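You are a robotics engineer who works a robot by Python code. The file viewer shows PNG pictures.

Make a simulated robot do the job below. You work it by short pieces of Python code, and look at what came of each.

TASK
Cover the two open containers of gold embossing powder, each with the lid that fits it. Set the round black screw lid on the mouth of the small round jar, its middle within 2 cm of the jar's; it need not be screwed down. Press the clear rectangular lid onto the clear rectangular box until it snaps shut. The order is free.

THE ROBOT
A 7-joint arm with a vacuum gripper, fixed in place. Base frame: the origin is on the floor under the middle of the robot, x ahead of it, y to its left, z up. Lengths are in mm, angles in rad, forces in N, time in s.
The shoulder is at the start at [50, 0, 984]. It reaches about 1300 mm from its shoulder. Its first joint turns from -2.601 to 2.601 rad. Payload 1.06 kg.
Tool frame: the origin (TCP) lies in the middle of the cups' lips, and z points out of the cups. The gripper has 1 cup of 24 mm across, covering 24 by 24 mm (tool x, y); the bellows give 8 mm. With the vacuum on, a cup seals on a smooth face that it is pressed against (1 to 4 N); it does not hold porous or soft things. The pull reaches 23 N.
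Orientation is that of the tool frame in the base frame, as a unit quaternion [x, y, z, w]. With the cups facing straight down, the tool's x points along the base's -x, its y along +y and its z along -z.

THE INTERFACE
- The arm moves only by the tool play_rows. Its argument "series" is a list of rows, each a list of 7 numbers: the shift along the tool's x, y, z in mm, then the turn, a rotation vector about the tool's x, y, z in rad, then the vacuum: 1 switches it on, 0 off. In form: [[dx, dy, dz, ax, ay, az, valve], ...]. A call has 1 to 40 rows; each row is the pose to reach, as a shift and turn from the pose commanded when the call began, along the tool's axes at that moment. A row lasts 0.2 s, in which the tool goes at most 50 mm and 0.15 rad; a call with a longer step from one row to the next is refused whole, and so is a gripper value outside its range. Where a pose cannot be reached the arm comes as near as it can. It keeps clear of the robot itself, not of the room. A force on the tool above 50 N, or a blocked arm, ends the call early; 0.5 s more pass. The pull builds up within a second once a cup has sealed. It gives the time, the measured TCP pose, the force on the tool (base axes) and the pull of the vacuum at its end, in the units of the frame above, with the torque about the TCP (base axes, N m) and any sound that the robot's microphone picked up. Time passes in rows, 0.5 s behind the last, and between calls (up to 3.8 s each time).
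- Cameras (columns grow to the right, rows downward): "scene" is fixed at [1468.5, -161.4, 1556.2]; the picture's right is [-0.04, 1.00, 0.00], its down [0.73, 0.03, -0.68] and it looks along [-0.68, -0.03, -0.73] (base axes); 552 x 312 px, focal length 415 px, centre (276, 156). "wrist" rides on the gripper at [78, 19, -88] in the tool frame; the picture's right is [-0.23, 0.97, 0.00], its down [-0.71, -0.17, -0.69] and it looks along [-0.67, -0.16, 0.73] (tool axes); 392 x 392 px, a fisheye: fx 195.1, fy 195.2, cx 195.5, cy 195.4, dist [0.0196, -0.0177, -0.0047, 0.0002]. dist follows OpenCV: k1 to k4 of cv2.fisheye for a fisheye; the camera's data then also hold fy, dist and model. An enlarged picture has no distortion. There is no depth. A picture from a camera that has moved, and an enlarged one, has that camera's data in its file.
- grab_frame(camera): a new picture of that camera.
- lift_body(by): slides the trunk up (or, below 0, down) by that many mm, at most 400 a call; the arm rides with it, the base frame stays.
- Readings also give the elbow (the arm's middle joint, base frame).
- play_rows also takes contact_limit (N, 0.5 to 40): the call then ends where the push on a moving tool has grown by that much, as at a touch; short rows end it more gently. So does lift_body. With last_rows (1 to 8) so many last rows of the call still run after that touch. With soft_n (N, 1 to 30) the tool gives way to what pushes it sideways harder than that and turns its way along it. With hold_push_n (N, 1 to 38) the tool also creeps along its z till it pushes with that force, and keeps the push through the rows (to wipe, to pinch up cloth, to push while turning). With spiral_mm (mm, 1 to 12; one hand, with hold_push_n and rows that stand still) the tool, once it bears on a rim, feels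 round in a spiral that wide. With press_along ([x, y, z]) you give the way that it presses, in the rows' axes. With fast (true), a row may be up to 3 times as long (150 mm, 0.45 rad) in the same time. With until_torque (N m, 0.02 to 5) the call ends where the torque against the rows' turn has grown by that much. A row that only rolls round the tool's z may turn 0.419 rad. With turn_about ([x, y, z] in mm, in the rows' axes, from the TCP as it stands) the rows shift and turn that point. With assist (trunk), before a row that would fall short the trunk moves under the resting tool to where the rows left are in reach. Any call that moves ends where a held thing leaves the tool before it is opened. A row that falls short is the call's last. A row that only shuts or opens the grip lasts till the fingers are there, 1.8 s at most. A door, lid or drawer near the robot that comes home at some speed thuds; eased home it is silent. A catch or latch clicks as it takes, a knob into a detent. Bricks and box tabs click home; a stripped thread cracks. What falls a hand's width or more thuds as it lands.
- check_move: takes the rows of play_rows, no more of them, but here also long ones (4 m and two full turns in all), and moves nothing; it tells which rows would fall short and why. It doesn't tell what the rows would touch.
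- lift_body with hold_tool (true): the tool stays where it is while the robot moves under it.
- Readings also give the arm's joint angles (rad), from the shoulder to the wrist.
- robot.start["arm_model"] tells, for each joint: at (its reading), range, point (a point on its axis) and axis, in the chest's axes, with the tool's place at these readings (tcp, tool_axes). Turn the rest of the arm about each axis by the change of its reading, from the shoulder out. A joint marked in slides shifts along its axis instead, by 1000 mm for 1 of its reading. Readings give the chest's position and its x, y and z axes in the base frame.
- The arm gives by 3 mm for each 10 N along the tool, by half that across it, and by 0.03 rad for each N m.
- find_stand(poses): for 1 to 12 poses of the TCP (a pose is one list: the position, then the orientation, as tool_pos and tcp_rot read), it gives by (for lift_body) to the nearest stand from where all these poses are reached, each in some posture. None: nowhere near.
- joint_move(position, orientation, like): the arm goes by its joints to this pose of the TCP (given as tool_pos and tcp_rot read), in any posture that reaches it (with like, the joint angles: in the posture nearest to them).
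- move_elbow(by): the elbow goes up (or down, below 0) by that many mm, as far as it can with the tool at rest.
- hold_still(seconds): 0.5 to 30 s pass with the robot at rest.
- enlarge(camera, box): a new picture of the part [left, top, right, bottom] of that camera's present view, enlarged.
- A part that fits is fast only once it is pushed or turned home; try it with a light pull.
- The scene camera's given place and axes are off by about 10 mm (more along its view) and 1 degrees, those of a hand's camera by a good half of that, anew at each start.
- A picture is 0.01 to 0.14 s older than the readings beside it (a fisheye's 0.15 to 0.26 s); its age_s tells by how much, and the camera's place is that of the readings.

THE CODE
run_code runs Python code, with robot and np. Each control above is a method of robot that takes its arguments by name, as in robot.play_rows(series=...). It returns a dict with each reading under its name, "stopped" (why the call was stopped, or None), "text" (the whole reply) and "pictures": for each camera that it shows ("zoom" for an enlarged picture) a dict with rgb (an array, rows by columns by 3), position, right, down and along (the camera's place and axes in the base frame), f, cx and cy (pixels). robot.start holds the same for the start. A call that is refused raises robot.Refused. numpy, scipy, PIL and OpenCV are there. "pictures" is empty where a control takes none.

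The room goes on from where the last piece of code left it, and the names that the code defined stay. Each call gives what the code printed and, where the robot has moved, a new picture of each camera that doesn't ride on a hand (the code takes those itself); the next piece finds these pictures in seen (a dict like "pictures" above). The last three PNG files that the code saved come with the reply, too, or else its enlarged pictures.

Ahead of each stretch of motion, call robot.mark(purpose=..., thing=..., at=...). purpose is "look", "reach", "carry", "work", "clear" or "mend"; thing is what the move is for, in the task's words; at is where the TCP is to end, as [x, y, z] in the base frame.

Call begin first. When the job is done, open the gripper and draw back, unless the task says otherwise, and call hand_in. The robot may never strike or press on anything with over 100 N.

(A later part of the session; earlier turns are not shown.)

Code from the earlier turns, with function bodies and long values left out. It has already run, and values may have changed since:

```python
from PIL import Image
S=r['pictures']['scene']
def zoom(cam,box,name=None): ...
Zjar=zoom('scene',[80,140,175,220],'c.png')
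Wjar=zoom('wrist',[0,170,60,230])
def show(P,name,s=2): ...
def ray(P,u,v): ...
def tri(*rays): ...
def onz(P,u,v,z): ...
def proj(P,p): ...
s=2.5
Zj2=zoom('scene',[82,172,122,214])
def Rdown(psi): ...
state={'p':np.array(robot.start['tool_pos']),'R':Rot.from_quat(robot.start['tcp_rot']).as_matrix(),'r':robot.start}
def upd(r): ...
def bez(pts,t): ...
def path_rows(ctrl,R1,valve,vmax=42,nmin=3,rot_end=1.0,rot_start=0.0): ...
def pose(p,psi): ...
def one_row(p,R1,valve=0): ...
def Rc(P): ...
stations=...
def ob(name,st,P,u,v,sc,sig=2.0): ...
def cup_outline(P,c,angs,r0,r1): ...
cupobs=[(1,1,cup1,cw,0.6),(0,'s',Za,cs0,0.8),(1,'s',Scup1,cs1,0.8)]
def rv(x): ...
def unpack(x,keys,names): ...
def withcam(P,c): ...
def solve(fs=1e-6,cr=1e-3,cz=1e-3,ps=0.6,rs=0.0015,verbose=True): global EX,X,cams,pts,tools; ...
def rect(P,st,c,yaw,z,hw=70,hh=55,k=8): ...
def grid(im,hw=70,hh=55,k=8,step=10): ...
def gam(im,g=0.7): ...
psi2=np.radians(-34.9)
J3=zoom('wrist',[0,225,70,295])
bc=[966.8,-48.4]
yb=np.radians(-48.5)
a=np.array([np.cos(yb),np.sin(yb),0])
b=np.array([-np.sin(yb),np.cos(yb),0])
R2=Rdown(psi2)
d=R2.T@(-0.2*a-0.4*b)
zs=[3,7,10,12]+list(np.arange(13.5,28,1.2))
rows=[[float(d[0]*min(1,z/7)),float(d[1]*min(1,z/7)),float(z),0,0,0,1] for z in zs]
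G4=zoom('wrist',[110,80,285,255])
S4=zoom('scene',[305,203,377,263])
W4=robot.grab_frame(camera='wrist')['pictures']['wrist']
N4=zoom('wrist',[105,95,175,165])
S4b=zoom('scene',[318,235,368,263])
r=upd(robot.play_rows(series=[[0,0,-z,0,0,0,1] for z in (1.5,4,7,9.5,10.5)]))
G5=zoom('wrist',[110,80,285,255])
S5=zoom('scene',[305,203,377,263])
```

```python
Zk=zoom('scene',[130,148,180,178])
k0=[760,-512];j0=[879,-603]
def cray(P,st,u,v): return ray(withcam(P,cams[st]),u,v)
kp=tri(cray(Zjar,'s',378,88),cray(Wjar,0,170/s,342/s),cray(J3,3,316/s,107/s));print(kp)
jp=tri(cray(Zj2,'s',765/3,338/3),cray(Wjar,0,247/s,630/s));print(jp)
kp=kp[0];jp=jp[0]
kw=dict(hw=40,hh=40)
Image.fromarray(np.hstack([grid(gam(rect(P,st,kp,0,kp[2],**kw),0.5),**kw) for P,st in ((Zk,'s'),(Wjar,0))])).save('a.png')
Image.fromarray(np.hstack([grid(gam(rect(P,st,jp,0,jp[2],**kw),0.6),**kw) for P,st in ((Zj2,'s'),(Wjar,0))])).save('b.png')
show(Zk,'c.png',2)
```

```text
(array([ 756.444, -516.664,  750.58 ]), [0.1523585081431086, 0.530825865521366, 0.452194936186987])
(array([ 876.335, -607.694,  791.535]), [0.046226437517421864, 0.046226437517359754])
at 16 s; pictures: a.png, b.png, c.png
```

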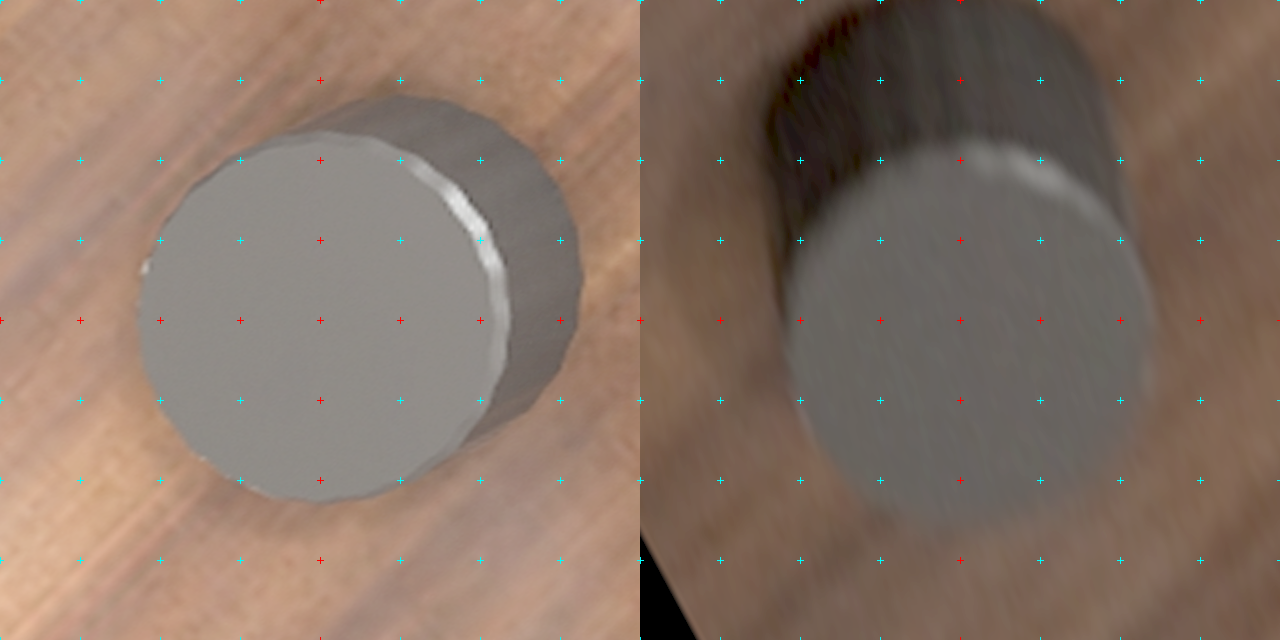

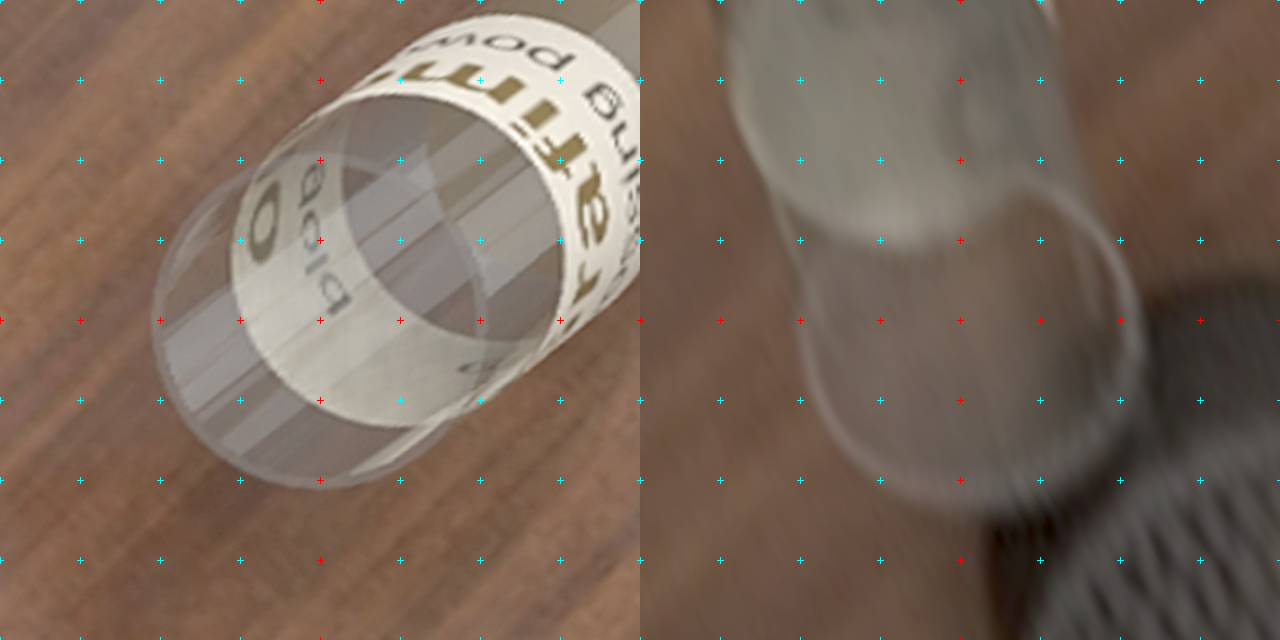

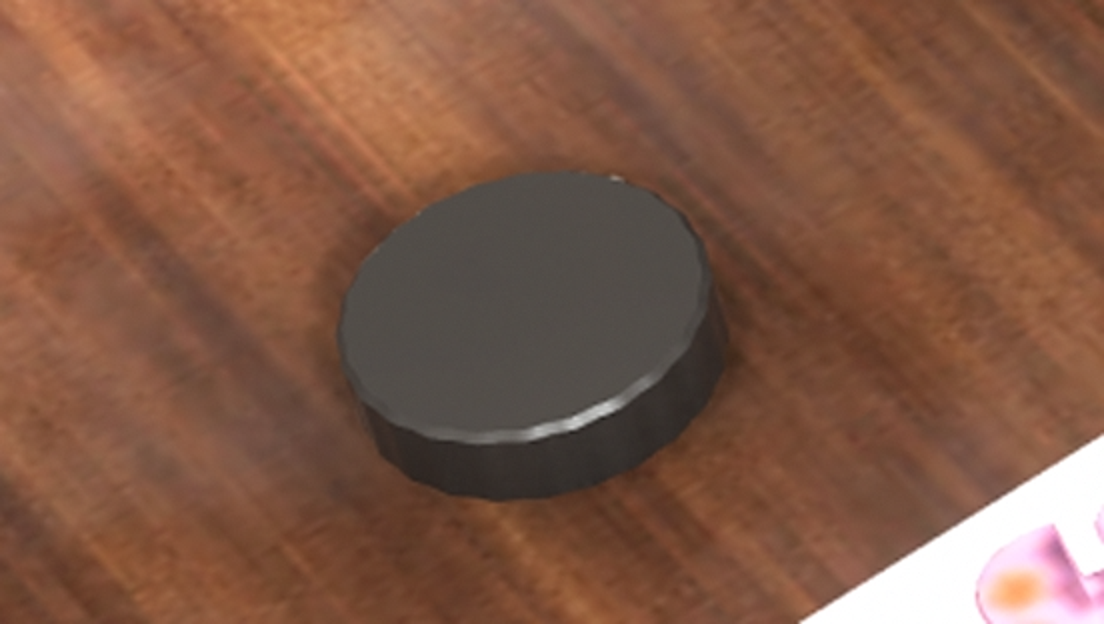

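```python
robot.mark(purpose='carry',thing='clear rectangular box',at=[966,-48.3,779.5])
r=upd(robot.play_rows(series=[[0,0,z,0,0,0,1] for z in (2,5,8,9.6,10.3)]+[[0,0,10.3,0,0,0,0]]));print(r['text'])
assert r['pull']<3
state['R']=R2
tgt=[756.5,-516.7,785]
robot.mark(purpose='reach',thing='round black screw lid',at=[756.5,-516.7,750])
p=state['p']
rows=path_rows([[p[0],p[1],860],[p[0],p[1],900],[800,-420,900],[756.5,-516.7,880],tgt],R2,0,vmax=45)
print(np.array([p+R2@np.array(x[:3]) for x in rows]).round(0))
r=upd(robot.play_rows(series=rows));print(r['text'])
W6=robot.grab_frame(camera='wrist')['pictures']['wrist'];show(W6,'a.png',3)
stations[6]=dict(P=W6,p=state['p'],R=state['R'])
K6=zoom('wrist',[145,110,255,220]);show(K6,'b.png',2.5)
S6b=zoom('scene',[305,203,377,263]);show(S6b,'c.png',3)
```

```text
clock: 17.2
tool_pos: [965.7, -48.9, 782.2]
tcp_rot: [0.3, 0.954, 0.0, 0.001]
force: [0.3, 0.1, 4.6]
moment: [0.0, 0.0, 0.0]
pull: 0.1
joint angles: [0.052, 1.559, 0.223, 0.213, 0.0, -1.557, 0.557]
elbow: [866.1, -42.9, 973.4]
joints allow a turn about the tool's z of: [2.443, -3.491]
trunk travel left (down, up): [-479.0, 231.0]
chest position: [-0.6, -1.5, 984.0]
chest axes: [[1.0, 0.0, 0.0004], [0.0, 1.0, -0.0001], [-0.0004, 0.0001, 1.0]]
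[[ 966.  -49.  786.]
 [ 966.  -49.  798.]
 [ 964.  -52.  816.]
 [ 960.  -62.  836.]
 [ 950.  -84.  853.]
 [ 937. -113.  865.]
 [ 922. -146.  873.]
 [ 906. -182.  879.]
 [ 889. -220.  882.]
 [ 872. -259.  883.]
 [ 854. -299.  883.]
 [ 836. -338.  881.]
 [ 819. -376.  878.]
 [ 803. -412.  872.]
 [ 789. -445.  863.]
 [ 776. -474.  852.]
 [ 766. -496.  836.]
 [ 759. -510.  818.]
 [ 757. -515.  800.]
 [ 757. -517.  789.]
 [ 756. -517.  785.]]
clock: 21.8
tool_pos: [755.5, -516.6, 780.3]
tcp_rot: [0.3, 0.954, 0.0, 0.001]
force: [-0.4, 0.2, 0.2]
moment: [-0.02, -0.01, 0.0]
pull: 0.0
joint angles: [0.632, 1.559, 0.201, 0.192, 0.0, -1.559, -0.023]
elbow: [673.9, -457.0, 976.1]
joints allow a turn about the tool's z of: [2.967, -2.967]
trunk travel left (down, up): [-479.0, 231.0]
chest position: [-0.2, -1.7, 984.0]
chest axes: [[1.0, 0.0, -0.0001], [0.0, 1.0, 0.0001], [0.0001, -0.0001, 1.0]]
at 22 s; pictures: scene, a.png, b.png, c.png
```

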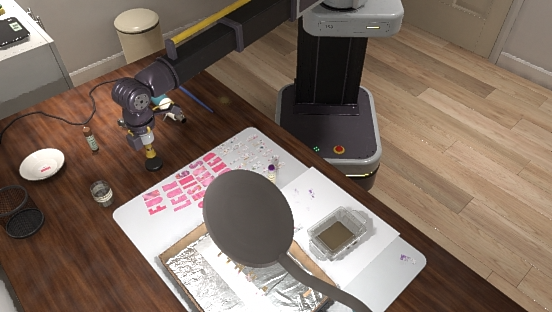

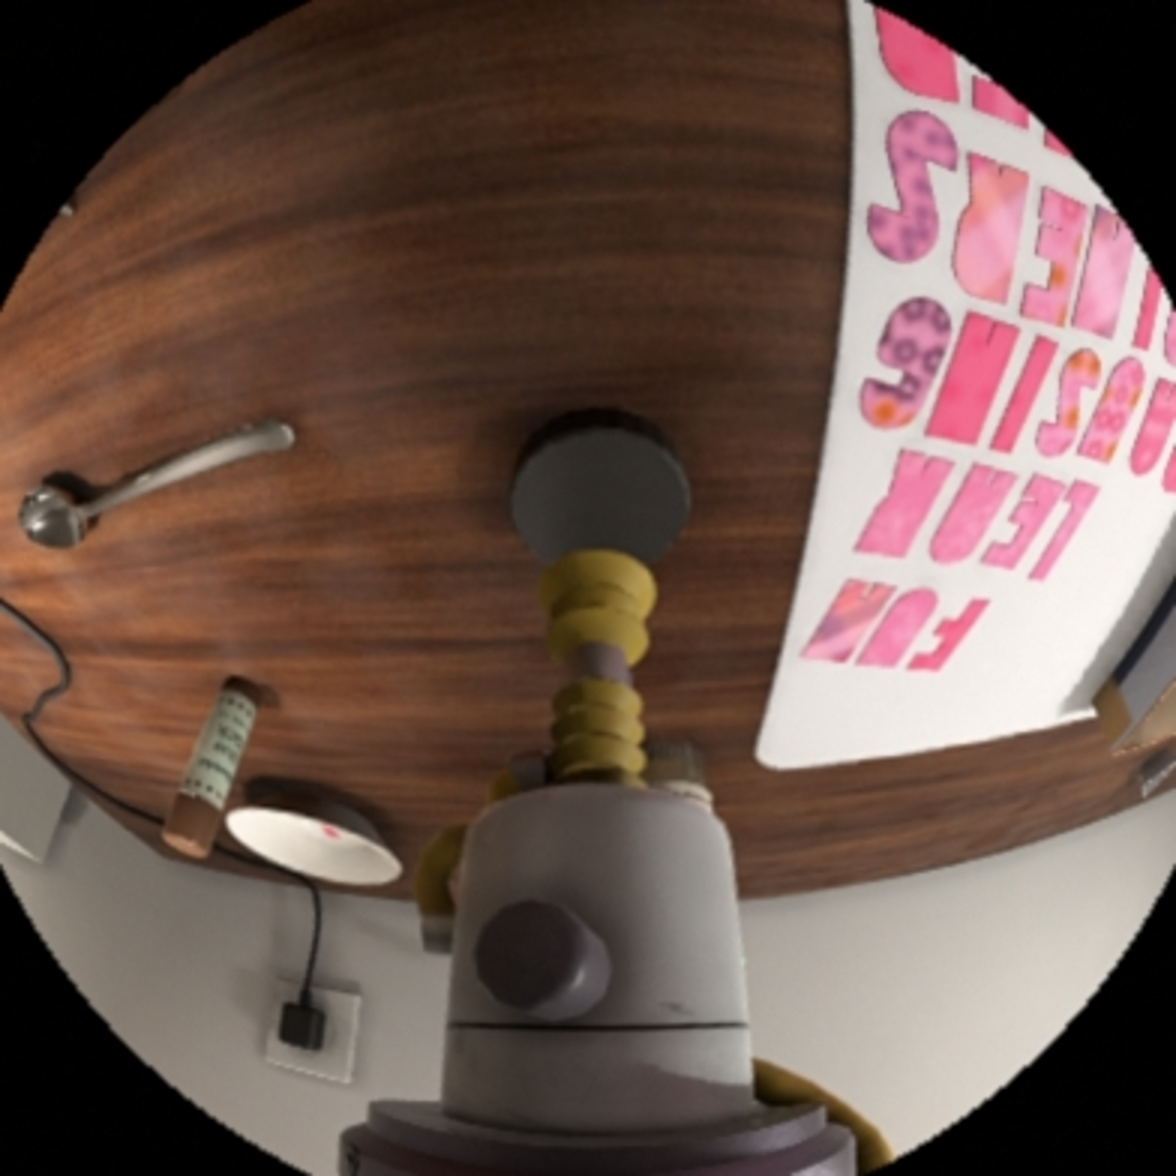

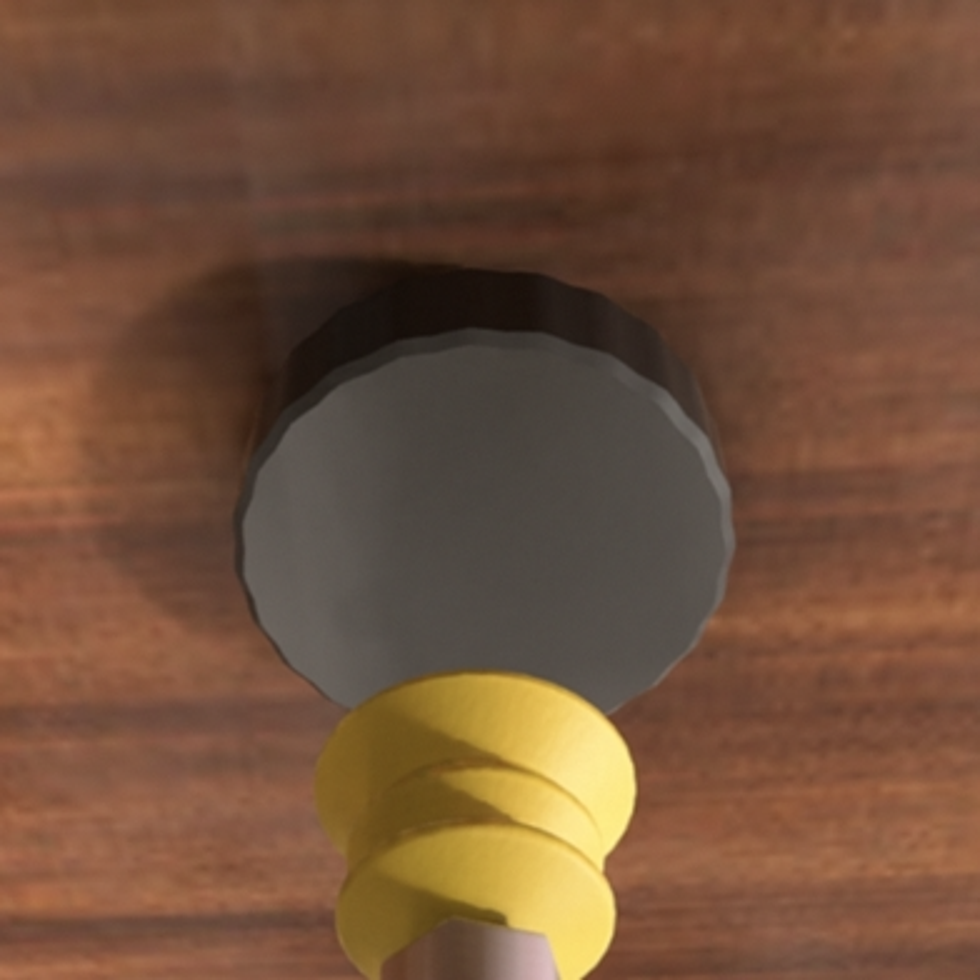

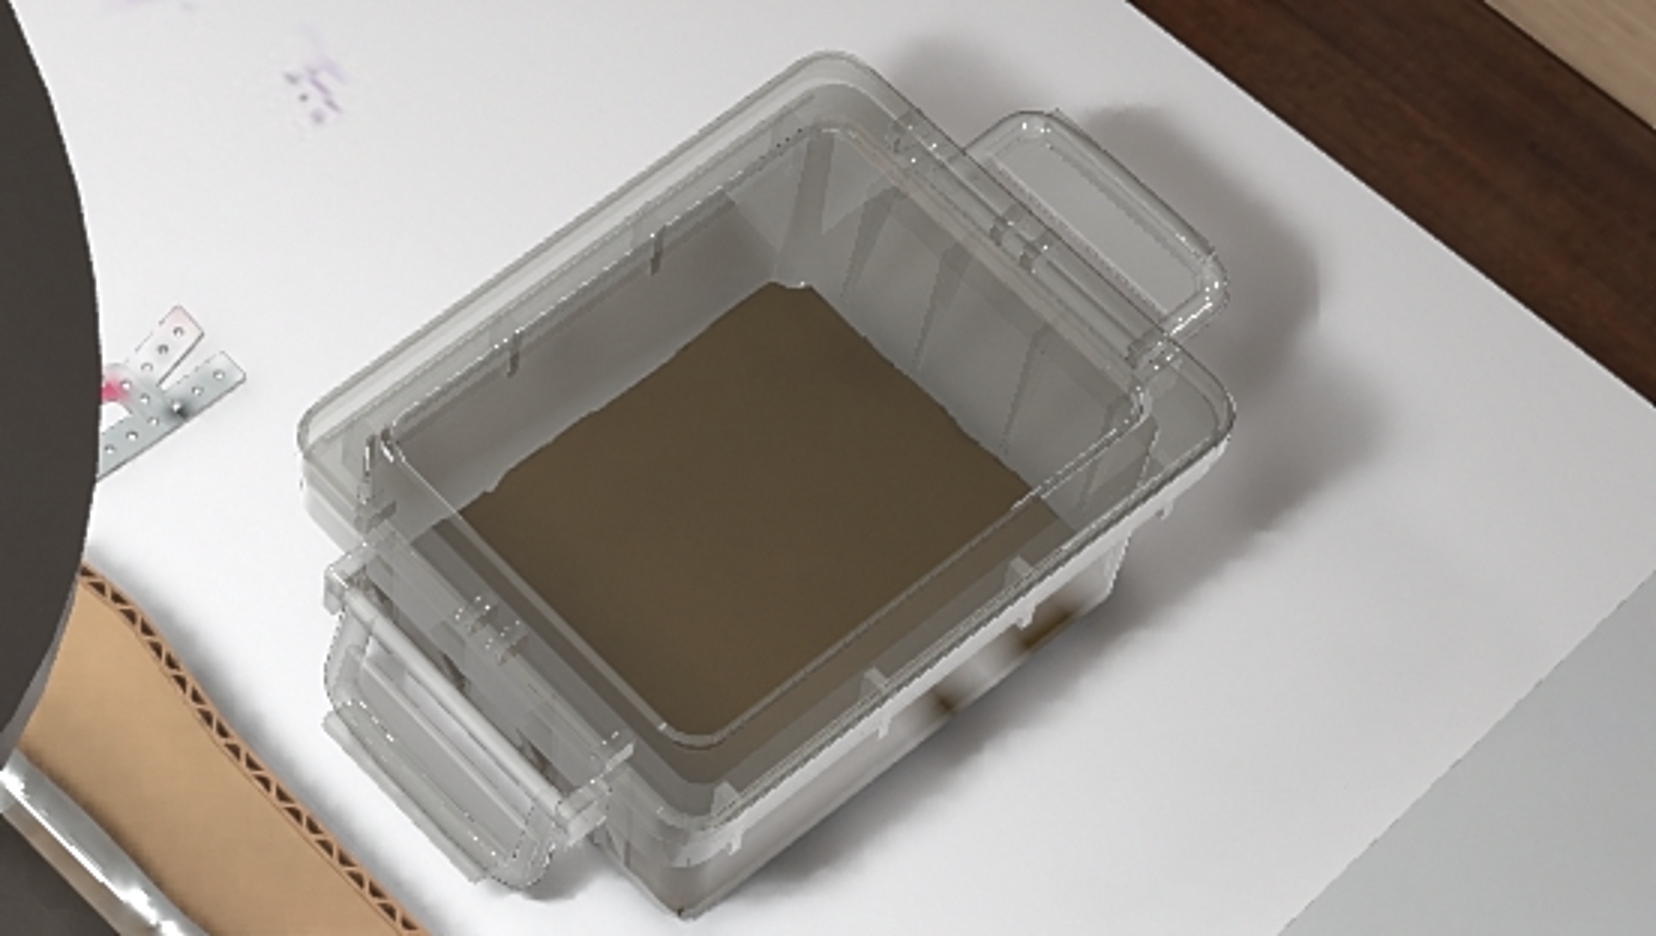

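```python
F6=zoom('wrist',[255,135,370,240]);show(F6,'a.png',2.5)
SF=zoom('scene',[125,168,205,222]);show(SF,'b.png',3)
S6=zoom('scene',[125,145,181,177]);show(S6,'c.png',3)
```

```text
at 22 s; pictures: a.png, b.png, c.png
```

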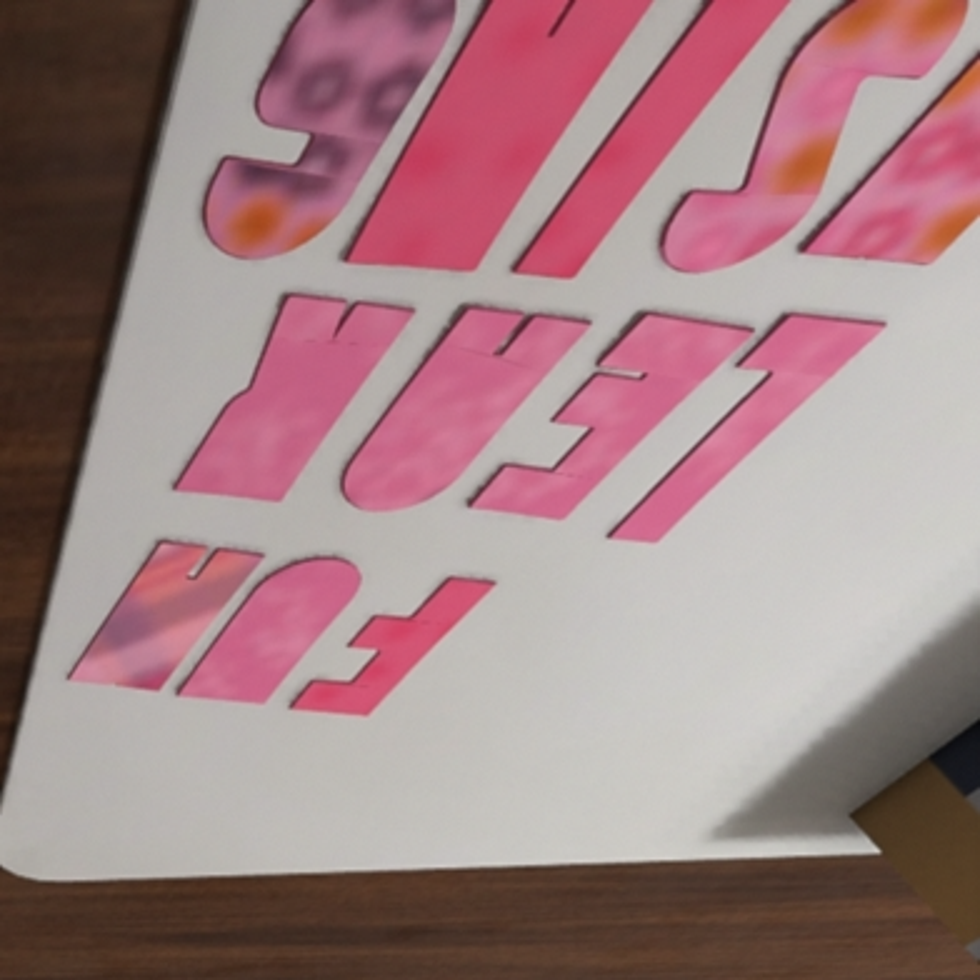

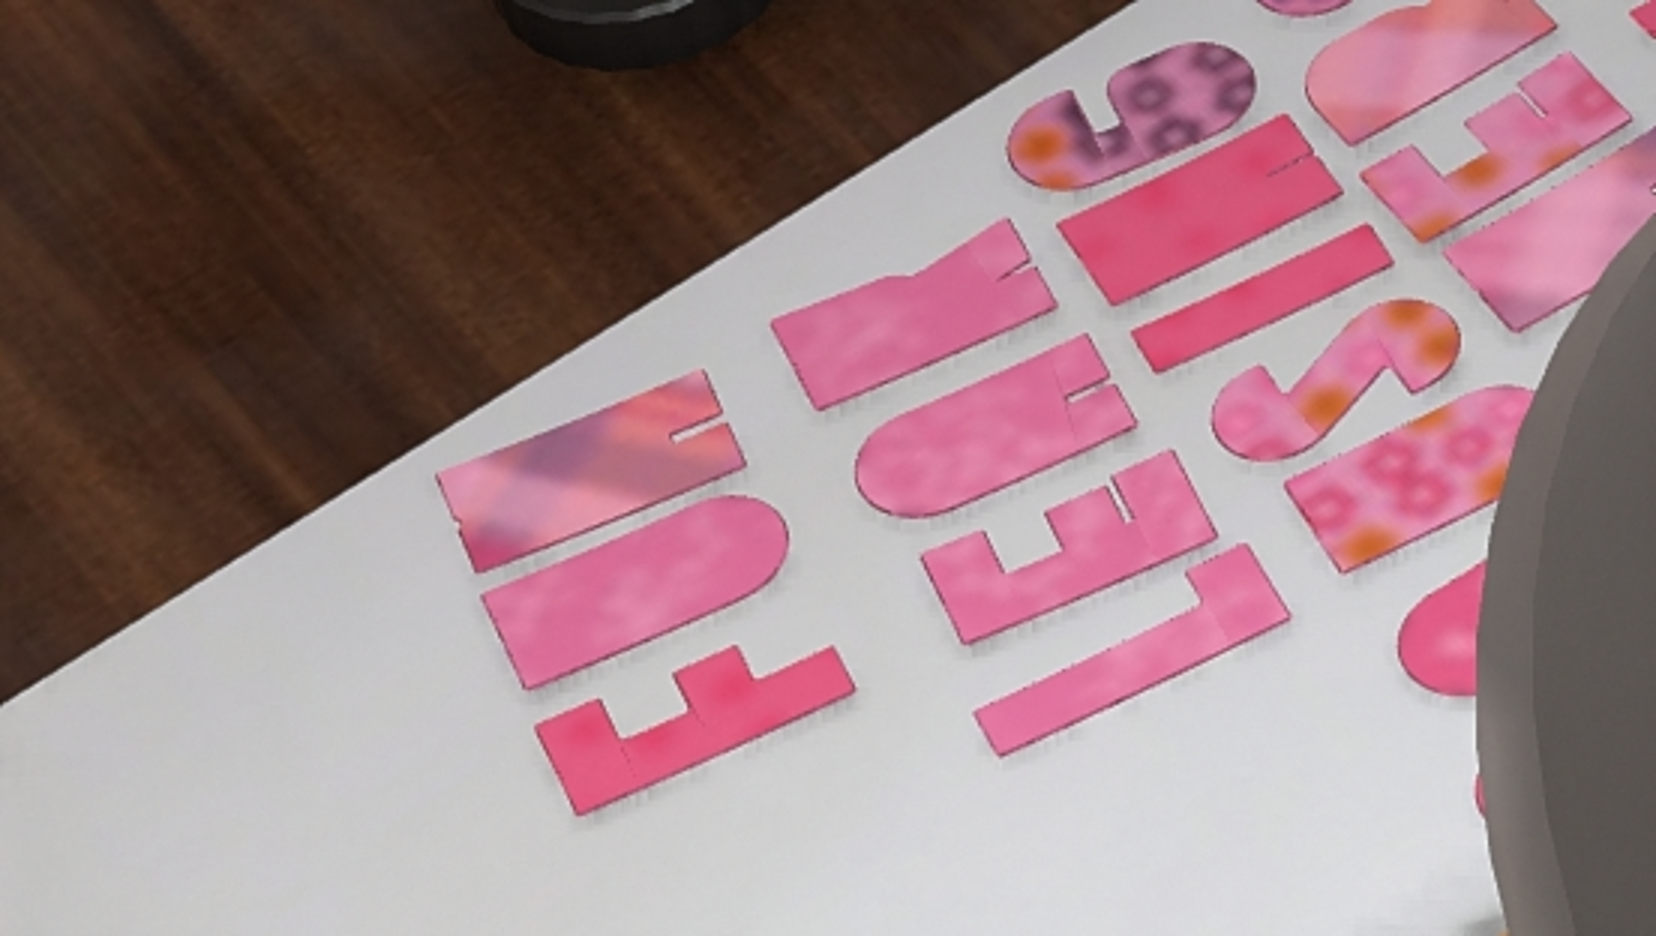

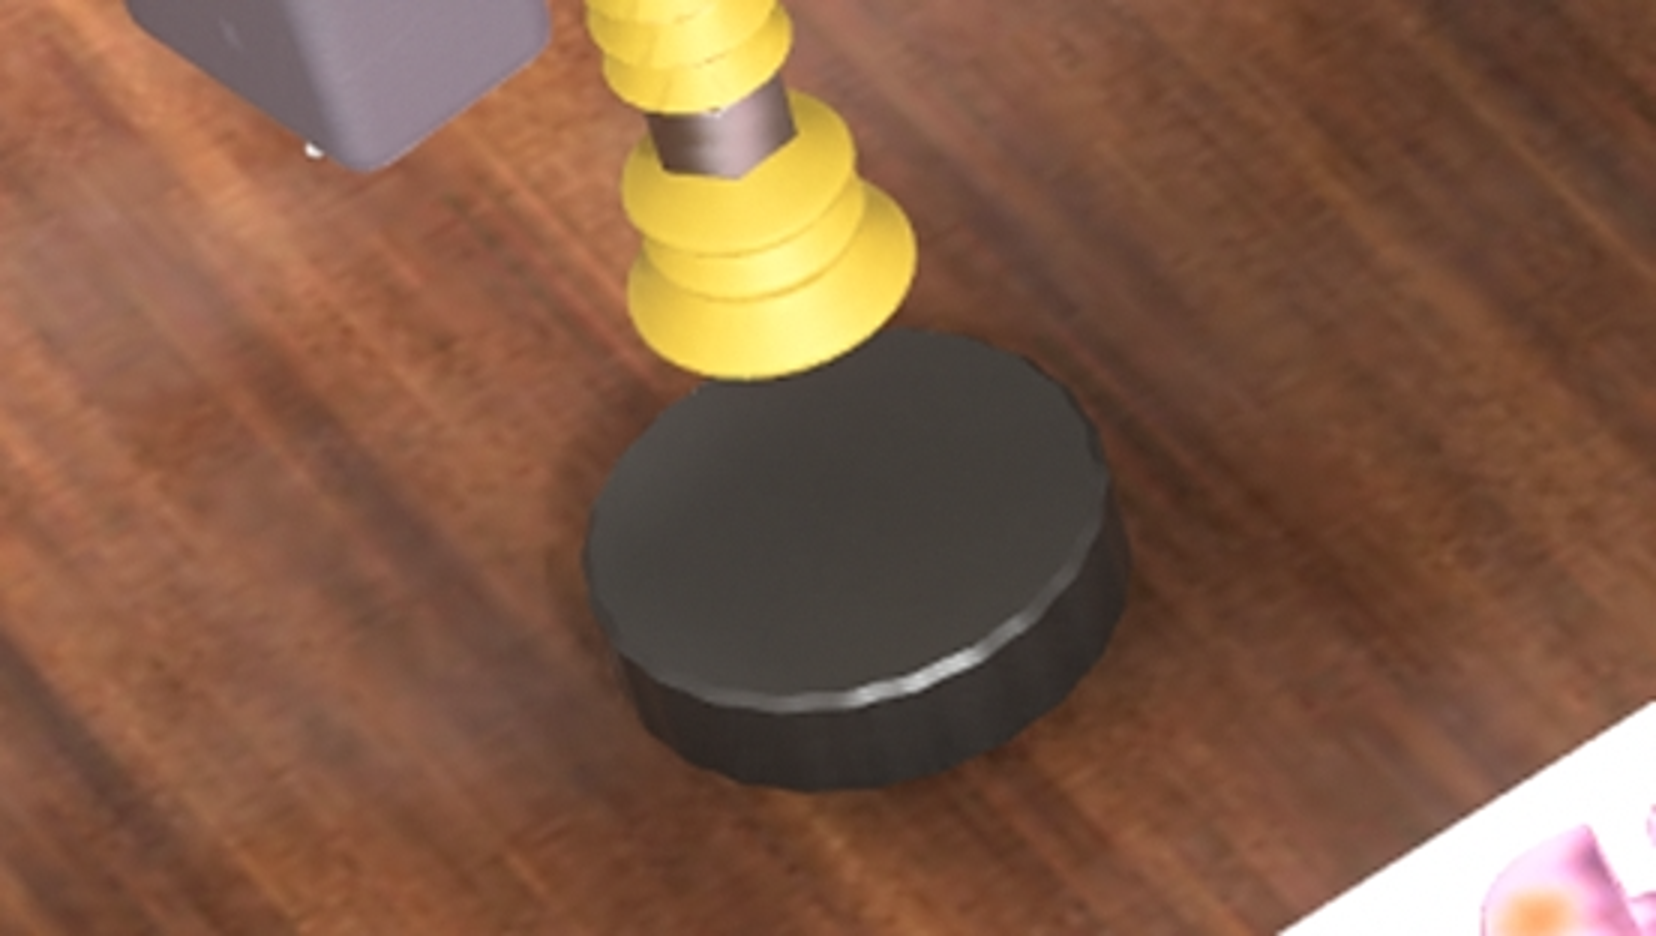

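```python
for n_,a_,b_ in [('F',(368,716),(580,815)),('F2',(497,581),(856,690)),('N1',(68,680),(437,474)),('L1',(887,323),(1291,617)),('R2',(174,489),(771,322)),('N2',(345,261),(1058,224)),('L2',(657,543),(1001,756))]:
    ob(n_,6,F6,*a_,2.5);ob(n_,'s',SF,*b_,3)
ob('N1',0,Wjar,447,500,2.5,3)
cs6=cup_outline(S6,(772/3,273/3),np.arange(-30,171,15),28,56)
cupobs.append((6,'s',S6,cs6,0.8))
solve(cr=0.5,cz=0.7)
Image.fromarray(np.hstack([grid(gam(rect(P,st,kp,0,750,**kw),0.8),**kw) for P,st in ((Zk,'s'),(K6,6))])).save('a.png')
Image.fromarray(np.hstack([grid(gam(rect(P,st,jp,0,791,**kw),0.6),**kw) for P,st in ((Zj2,'s'),(Wjar,0))])).save('b.png')
```

```text
cost 36.941975769365186 305 [18.0, 36.3, 23.9, 0.1] 
wrist [ 6.169  0.217 -1.085  0.003 -0.009 -0.003] [0.247 0.185 0.724 0.002 0.001 0.002] 
scene [ 2.916 11.338  3.882 -0.002 -0.015 -0.005] [1.884 1.806 2.028 0.003 0.002 0.001] 
ex [ 0.    -0.     0.634  0.024] [0.    0.    0.042 0.692]
0 [-0.065  0.155 -0.035  0.001 -0.001  0.002] [ 706.811  280.009 1057.764]
1 [-0.398 -0.574  0.573 -0.     0.001  0.001] [1089.864   94.2    811.35 ]
2 [ 0.249  0.129  0.092 -0.    -0.     0.   ] [1087.458   89.833  746.326]
3 [ 0.525  0.106 -0.458 -0.     0.001 -0.   ] [966.237 -48.45  797.934]
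4 [-0.378  0.097 -0.25   0.     0.    -0.   ] [965.629 -47.958 779.538]
6 [ 0.071  0.008  0.089 -0.001 -0.001 -0.002] [ 755.478 -516.653  780.432]
[array([-0.43 ,  0.241,  0.9  , -0.628, -1.178, -0.405, -0.325]), array([-0.751, -0.054,  1.515,  1.079, -0.078, -0.668, -1.402, -1.157]), array([ 0.288, -0.135, -0.082,  0.002, -0.387, -0.514, -0.318,  0.054,
        0.437,  0.002, -0.035, -0.412, -0.701]), array([ 1.878,  0.253, -0.375,  0.126,  0.194,  0.02 ,  0.217,  0.361,
        0.459,  0.08 ,  0.102, -0.016, -0.077, -0.573])]
{'pink0': array([1190.5,  317.4,  738.6]), 'dot': array([1189.4,   15.2,  738.7]), 'paper': array([939.9, 100.1, 741.1]), 'E0': array([996.6,  95.9, 741.9]), 'F': array([ 915.2, -485.3,  740.7]), 'R1': array([ 932.7, -120.3,  741.6]), 'rib1': array([1033.9,   93.5,  745.1]), 'rib4': array([1059. ,  134.7,  743.8])}
at 22 s; pictures: a.png, b.png
```

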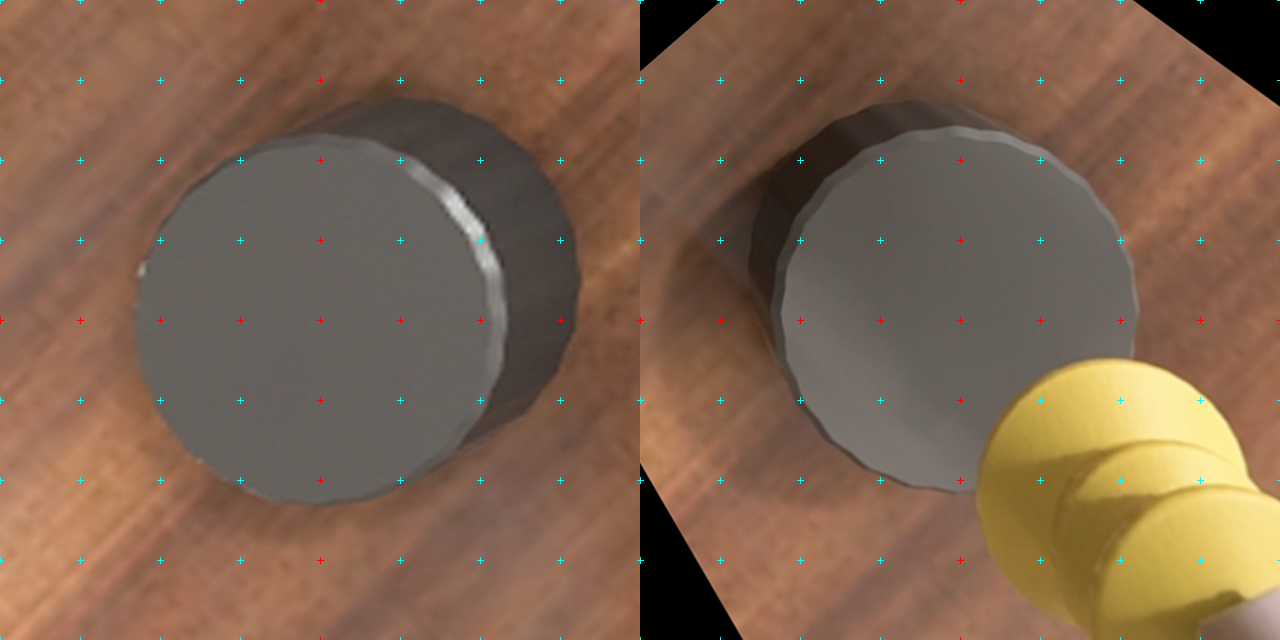

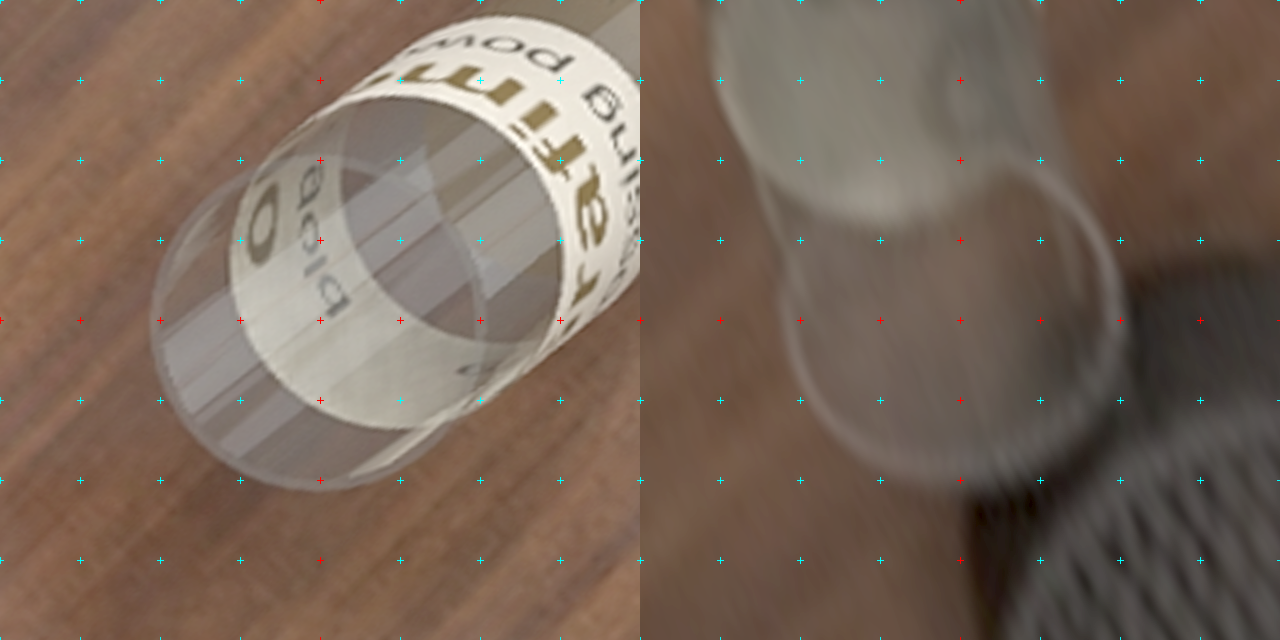

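```python
d=R2.T@(np.array([756.5,-516.3,0])-np.r_[tools[6][0][:2],0])
zs=[4,9,14,19,23,26,28,30,32,34,36,38]
rows=[[float(d[0]*min(1,z/14)),float(d[1]*min(1,z/14)),float(z),0,0,0,1 if z>15 else 0] for z in zs]
robot.mark(purpose='reach',thing='round black screw lid',at=[756.5,-516.3,750])
r=upd(robot.play_rows(series=rows,contact_limit=2.5));print(r['text'])
K7=zoom('wrist',[145,140,255,250]);show(K7,'a.png',2.5)
S7=zoom('scene',[125,145,181,177]);show(S7,'b.png',2)
```

```text
clock: 24.4
tool_pos: [756.6, -515.4, 751.4]
tcp_rot: [0.3, 0.954, 0.0, 0.0]
force: [-0.2, 1.1, -1.0]
moment: [0.02, 0.0, 0.01]
pull: 23.1
joint angles: [0.63, 1.525, 0.202, 0.194, 0.0, -1.525, -0.021]
elbow: [677.2, -456.7, 946.3]
joints allow a turn about the tool's z of: [2.967, -2.967]
trunk travel left (down, up): [-479.0, 231.0]
chest position: [-0.3, -1.6, 983.9]
chest axes: [[1.0, 0.0, 0.0], [0.0, 1.0, 0.0], [0.0, 0.0, 1.0]]
stopped in row 10: the force on the tool changed by as much as was asked; the commanded pose now lies on the row's line, as far along as the tool got
at 24 s; pictures: scene, a.png, b.png
```

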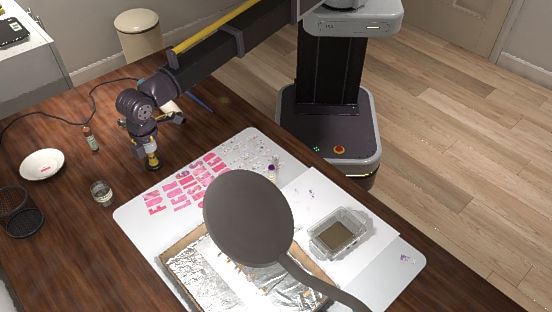

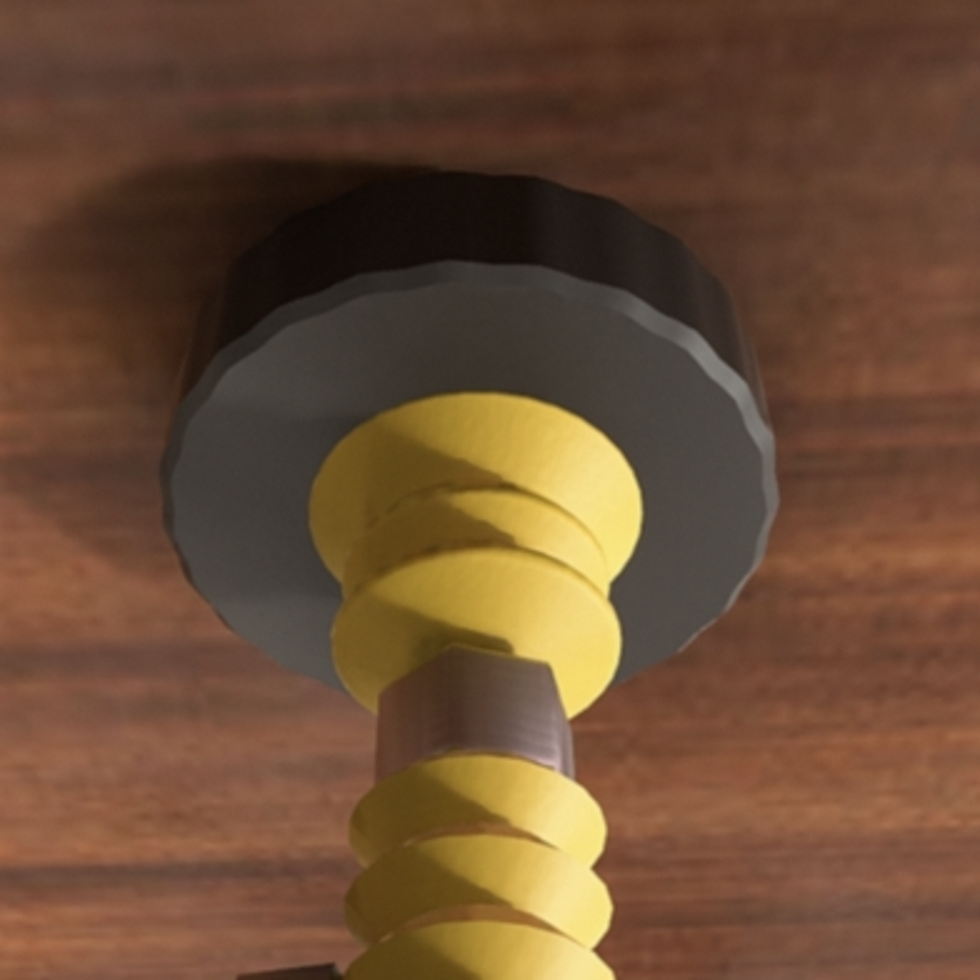

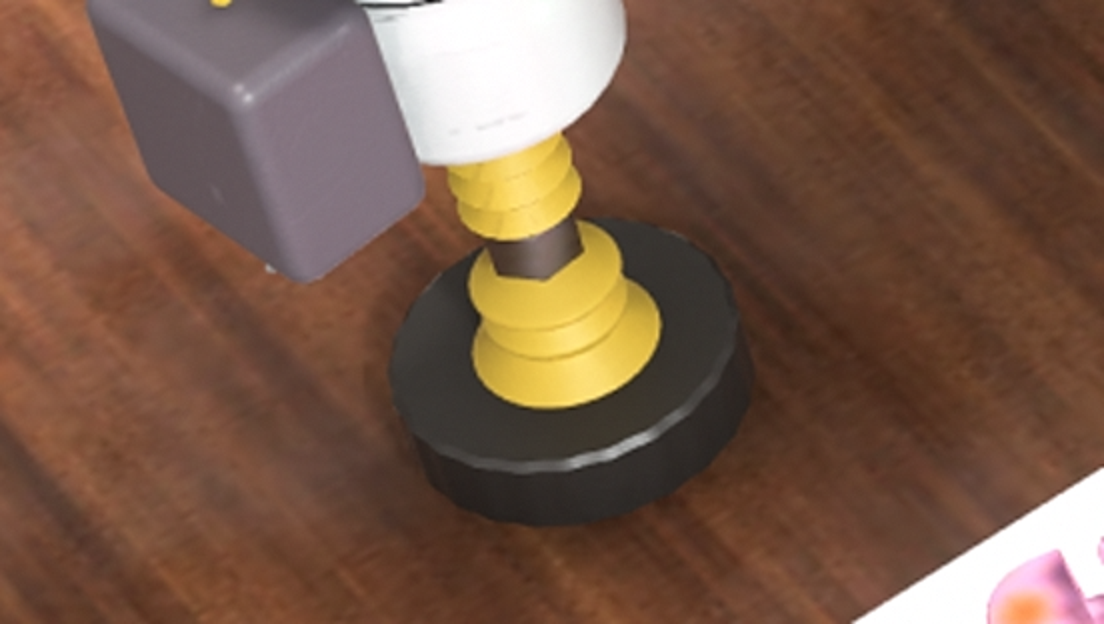

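```python
print('pen cup',onz(withcam(S,cams['s']),25,222,740))
state['p']=np.array([756.6,-515.9,751.2]);state['R']=R2
tgt=[876.5,-607.5,820]
robot.mark(purpose='carry',thing='round black screw lid',at=[876.5,-607.5,795])
rows=path_rows([[756.6,-516,830],[876.5,-607.5,870],tgt],R2,1,vmax=30)
r=upd(robot.play_rows(series=rows));print(r['text'])
W8=robot.grab_frame(camera='wrist')['pictures']['wrist']
stations[8]=dict(P=W8,p=state['p'],R=state['R'])
K8=zoom('wrist',[140,115,260,235]);show(K8,'a.png',3)
S8=zoom('scene',[72,160,122,210]);show(S8,'b.png',3)
F8=zoom('wrist',[270,50,370,150]);show(F8,'c.png',2.5)
```

```text
pen cup [ 948.468 -778.07   740.   ]
clock: 26.9
tool_pos: [876.5, -606.8, 821.3]
tcp_rot: [0.3, 0.954, 0.0, 0.001]
force: [0.4, -0.2, -0.1]
moment: [0.0, -0.01, -0.01]
pull: 22.6
joint angles: [0.634, 1.599, 0.278, 0.269, 0.0, -1.599, -0.024]
elbow: [795.7, -546.8, 1011.0]
joints allow a turn about the tool's z of: [2.967, -2.967]
trunk travel left (down, up): [-479.0, 231.0]
chest position: [-0.3, -1.6, 984.0]
chest axes: [[1.0, 0.0, -0.0001], [0.0, 1.0, 0.0], [0.0001, 0.0, 1.0]]
at 27 s; pictures: scene, a.png, b.png, c.png
```

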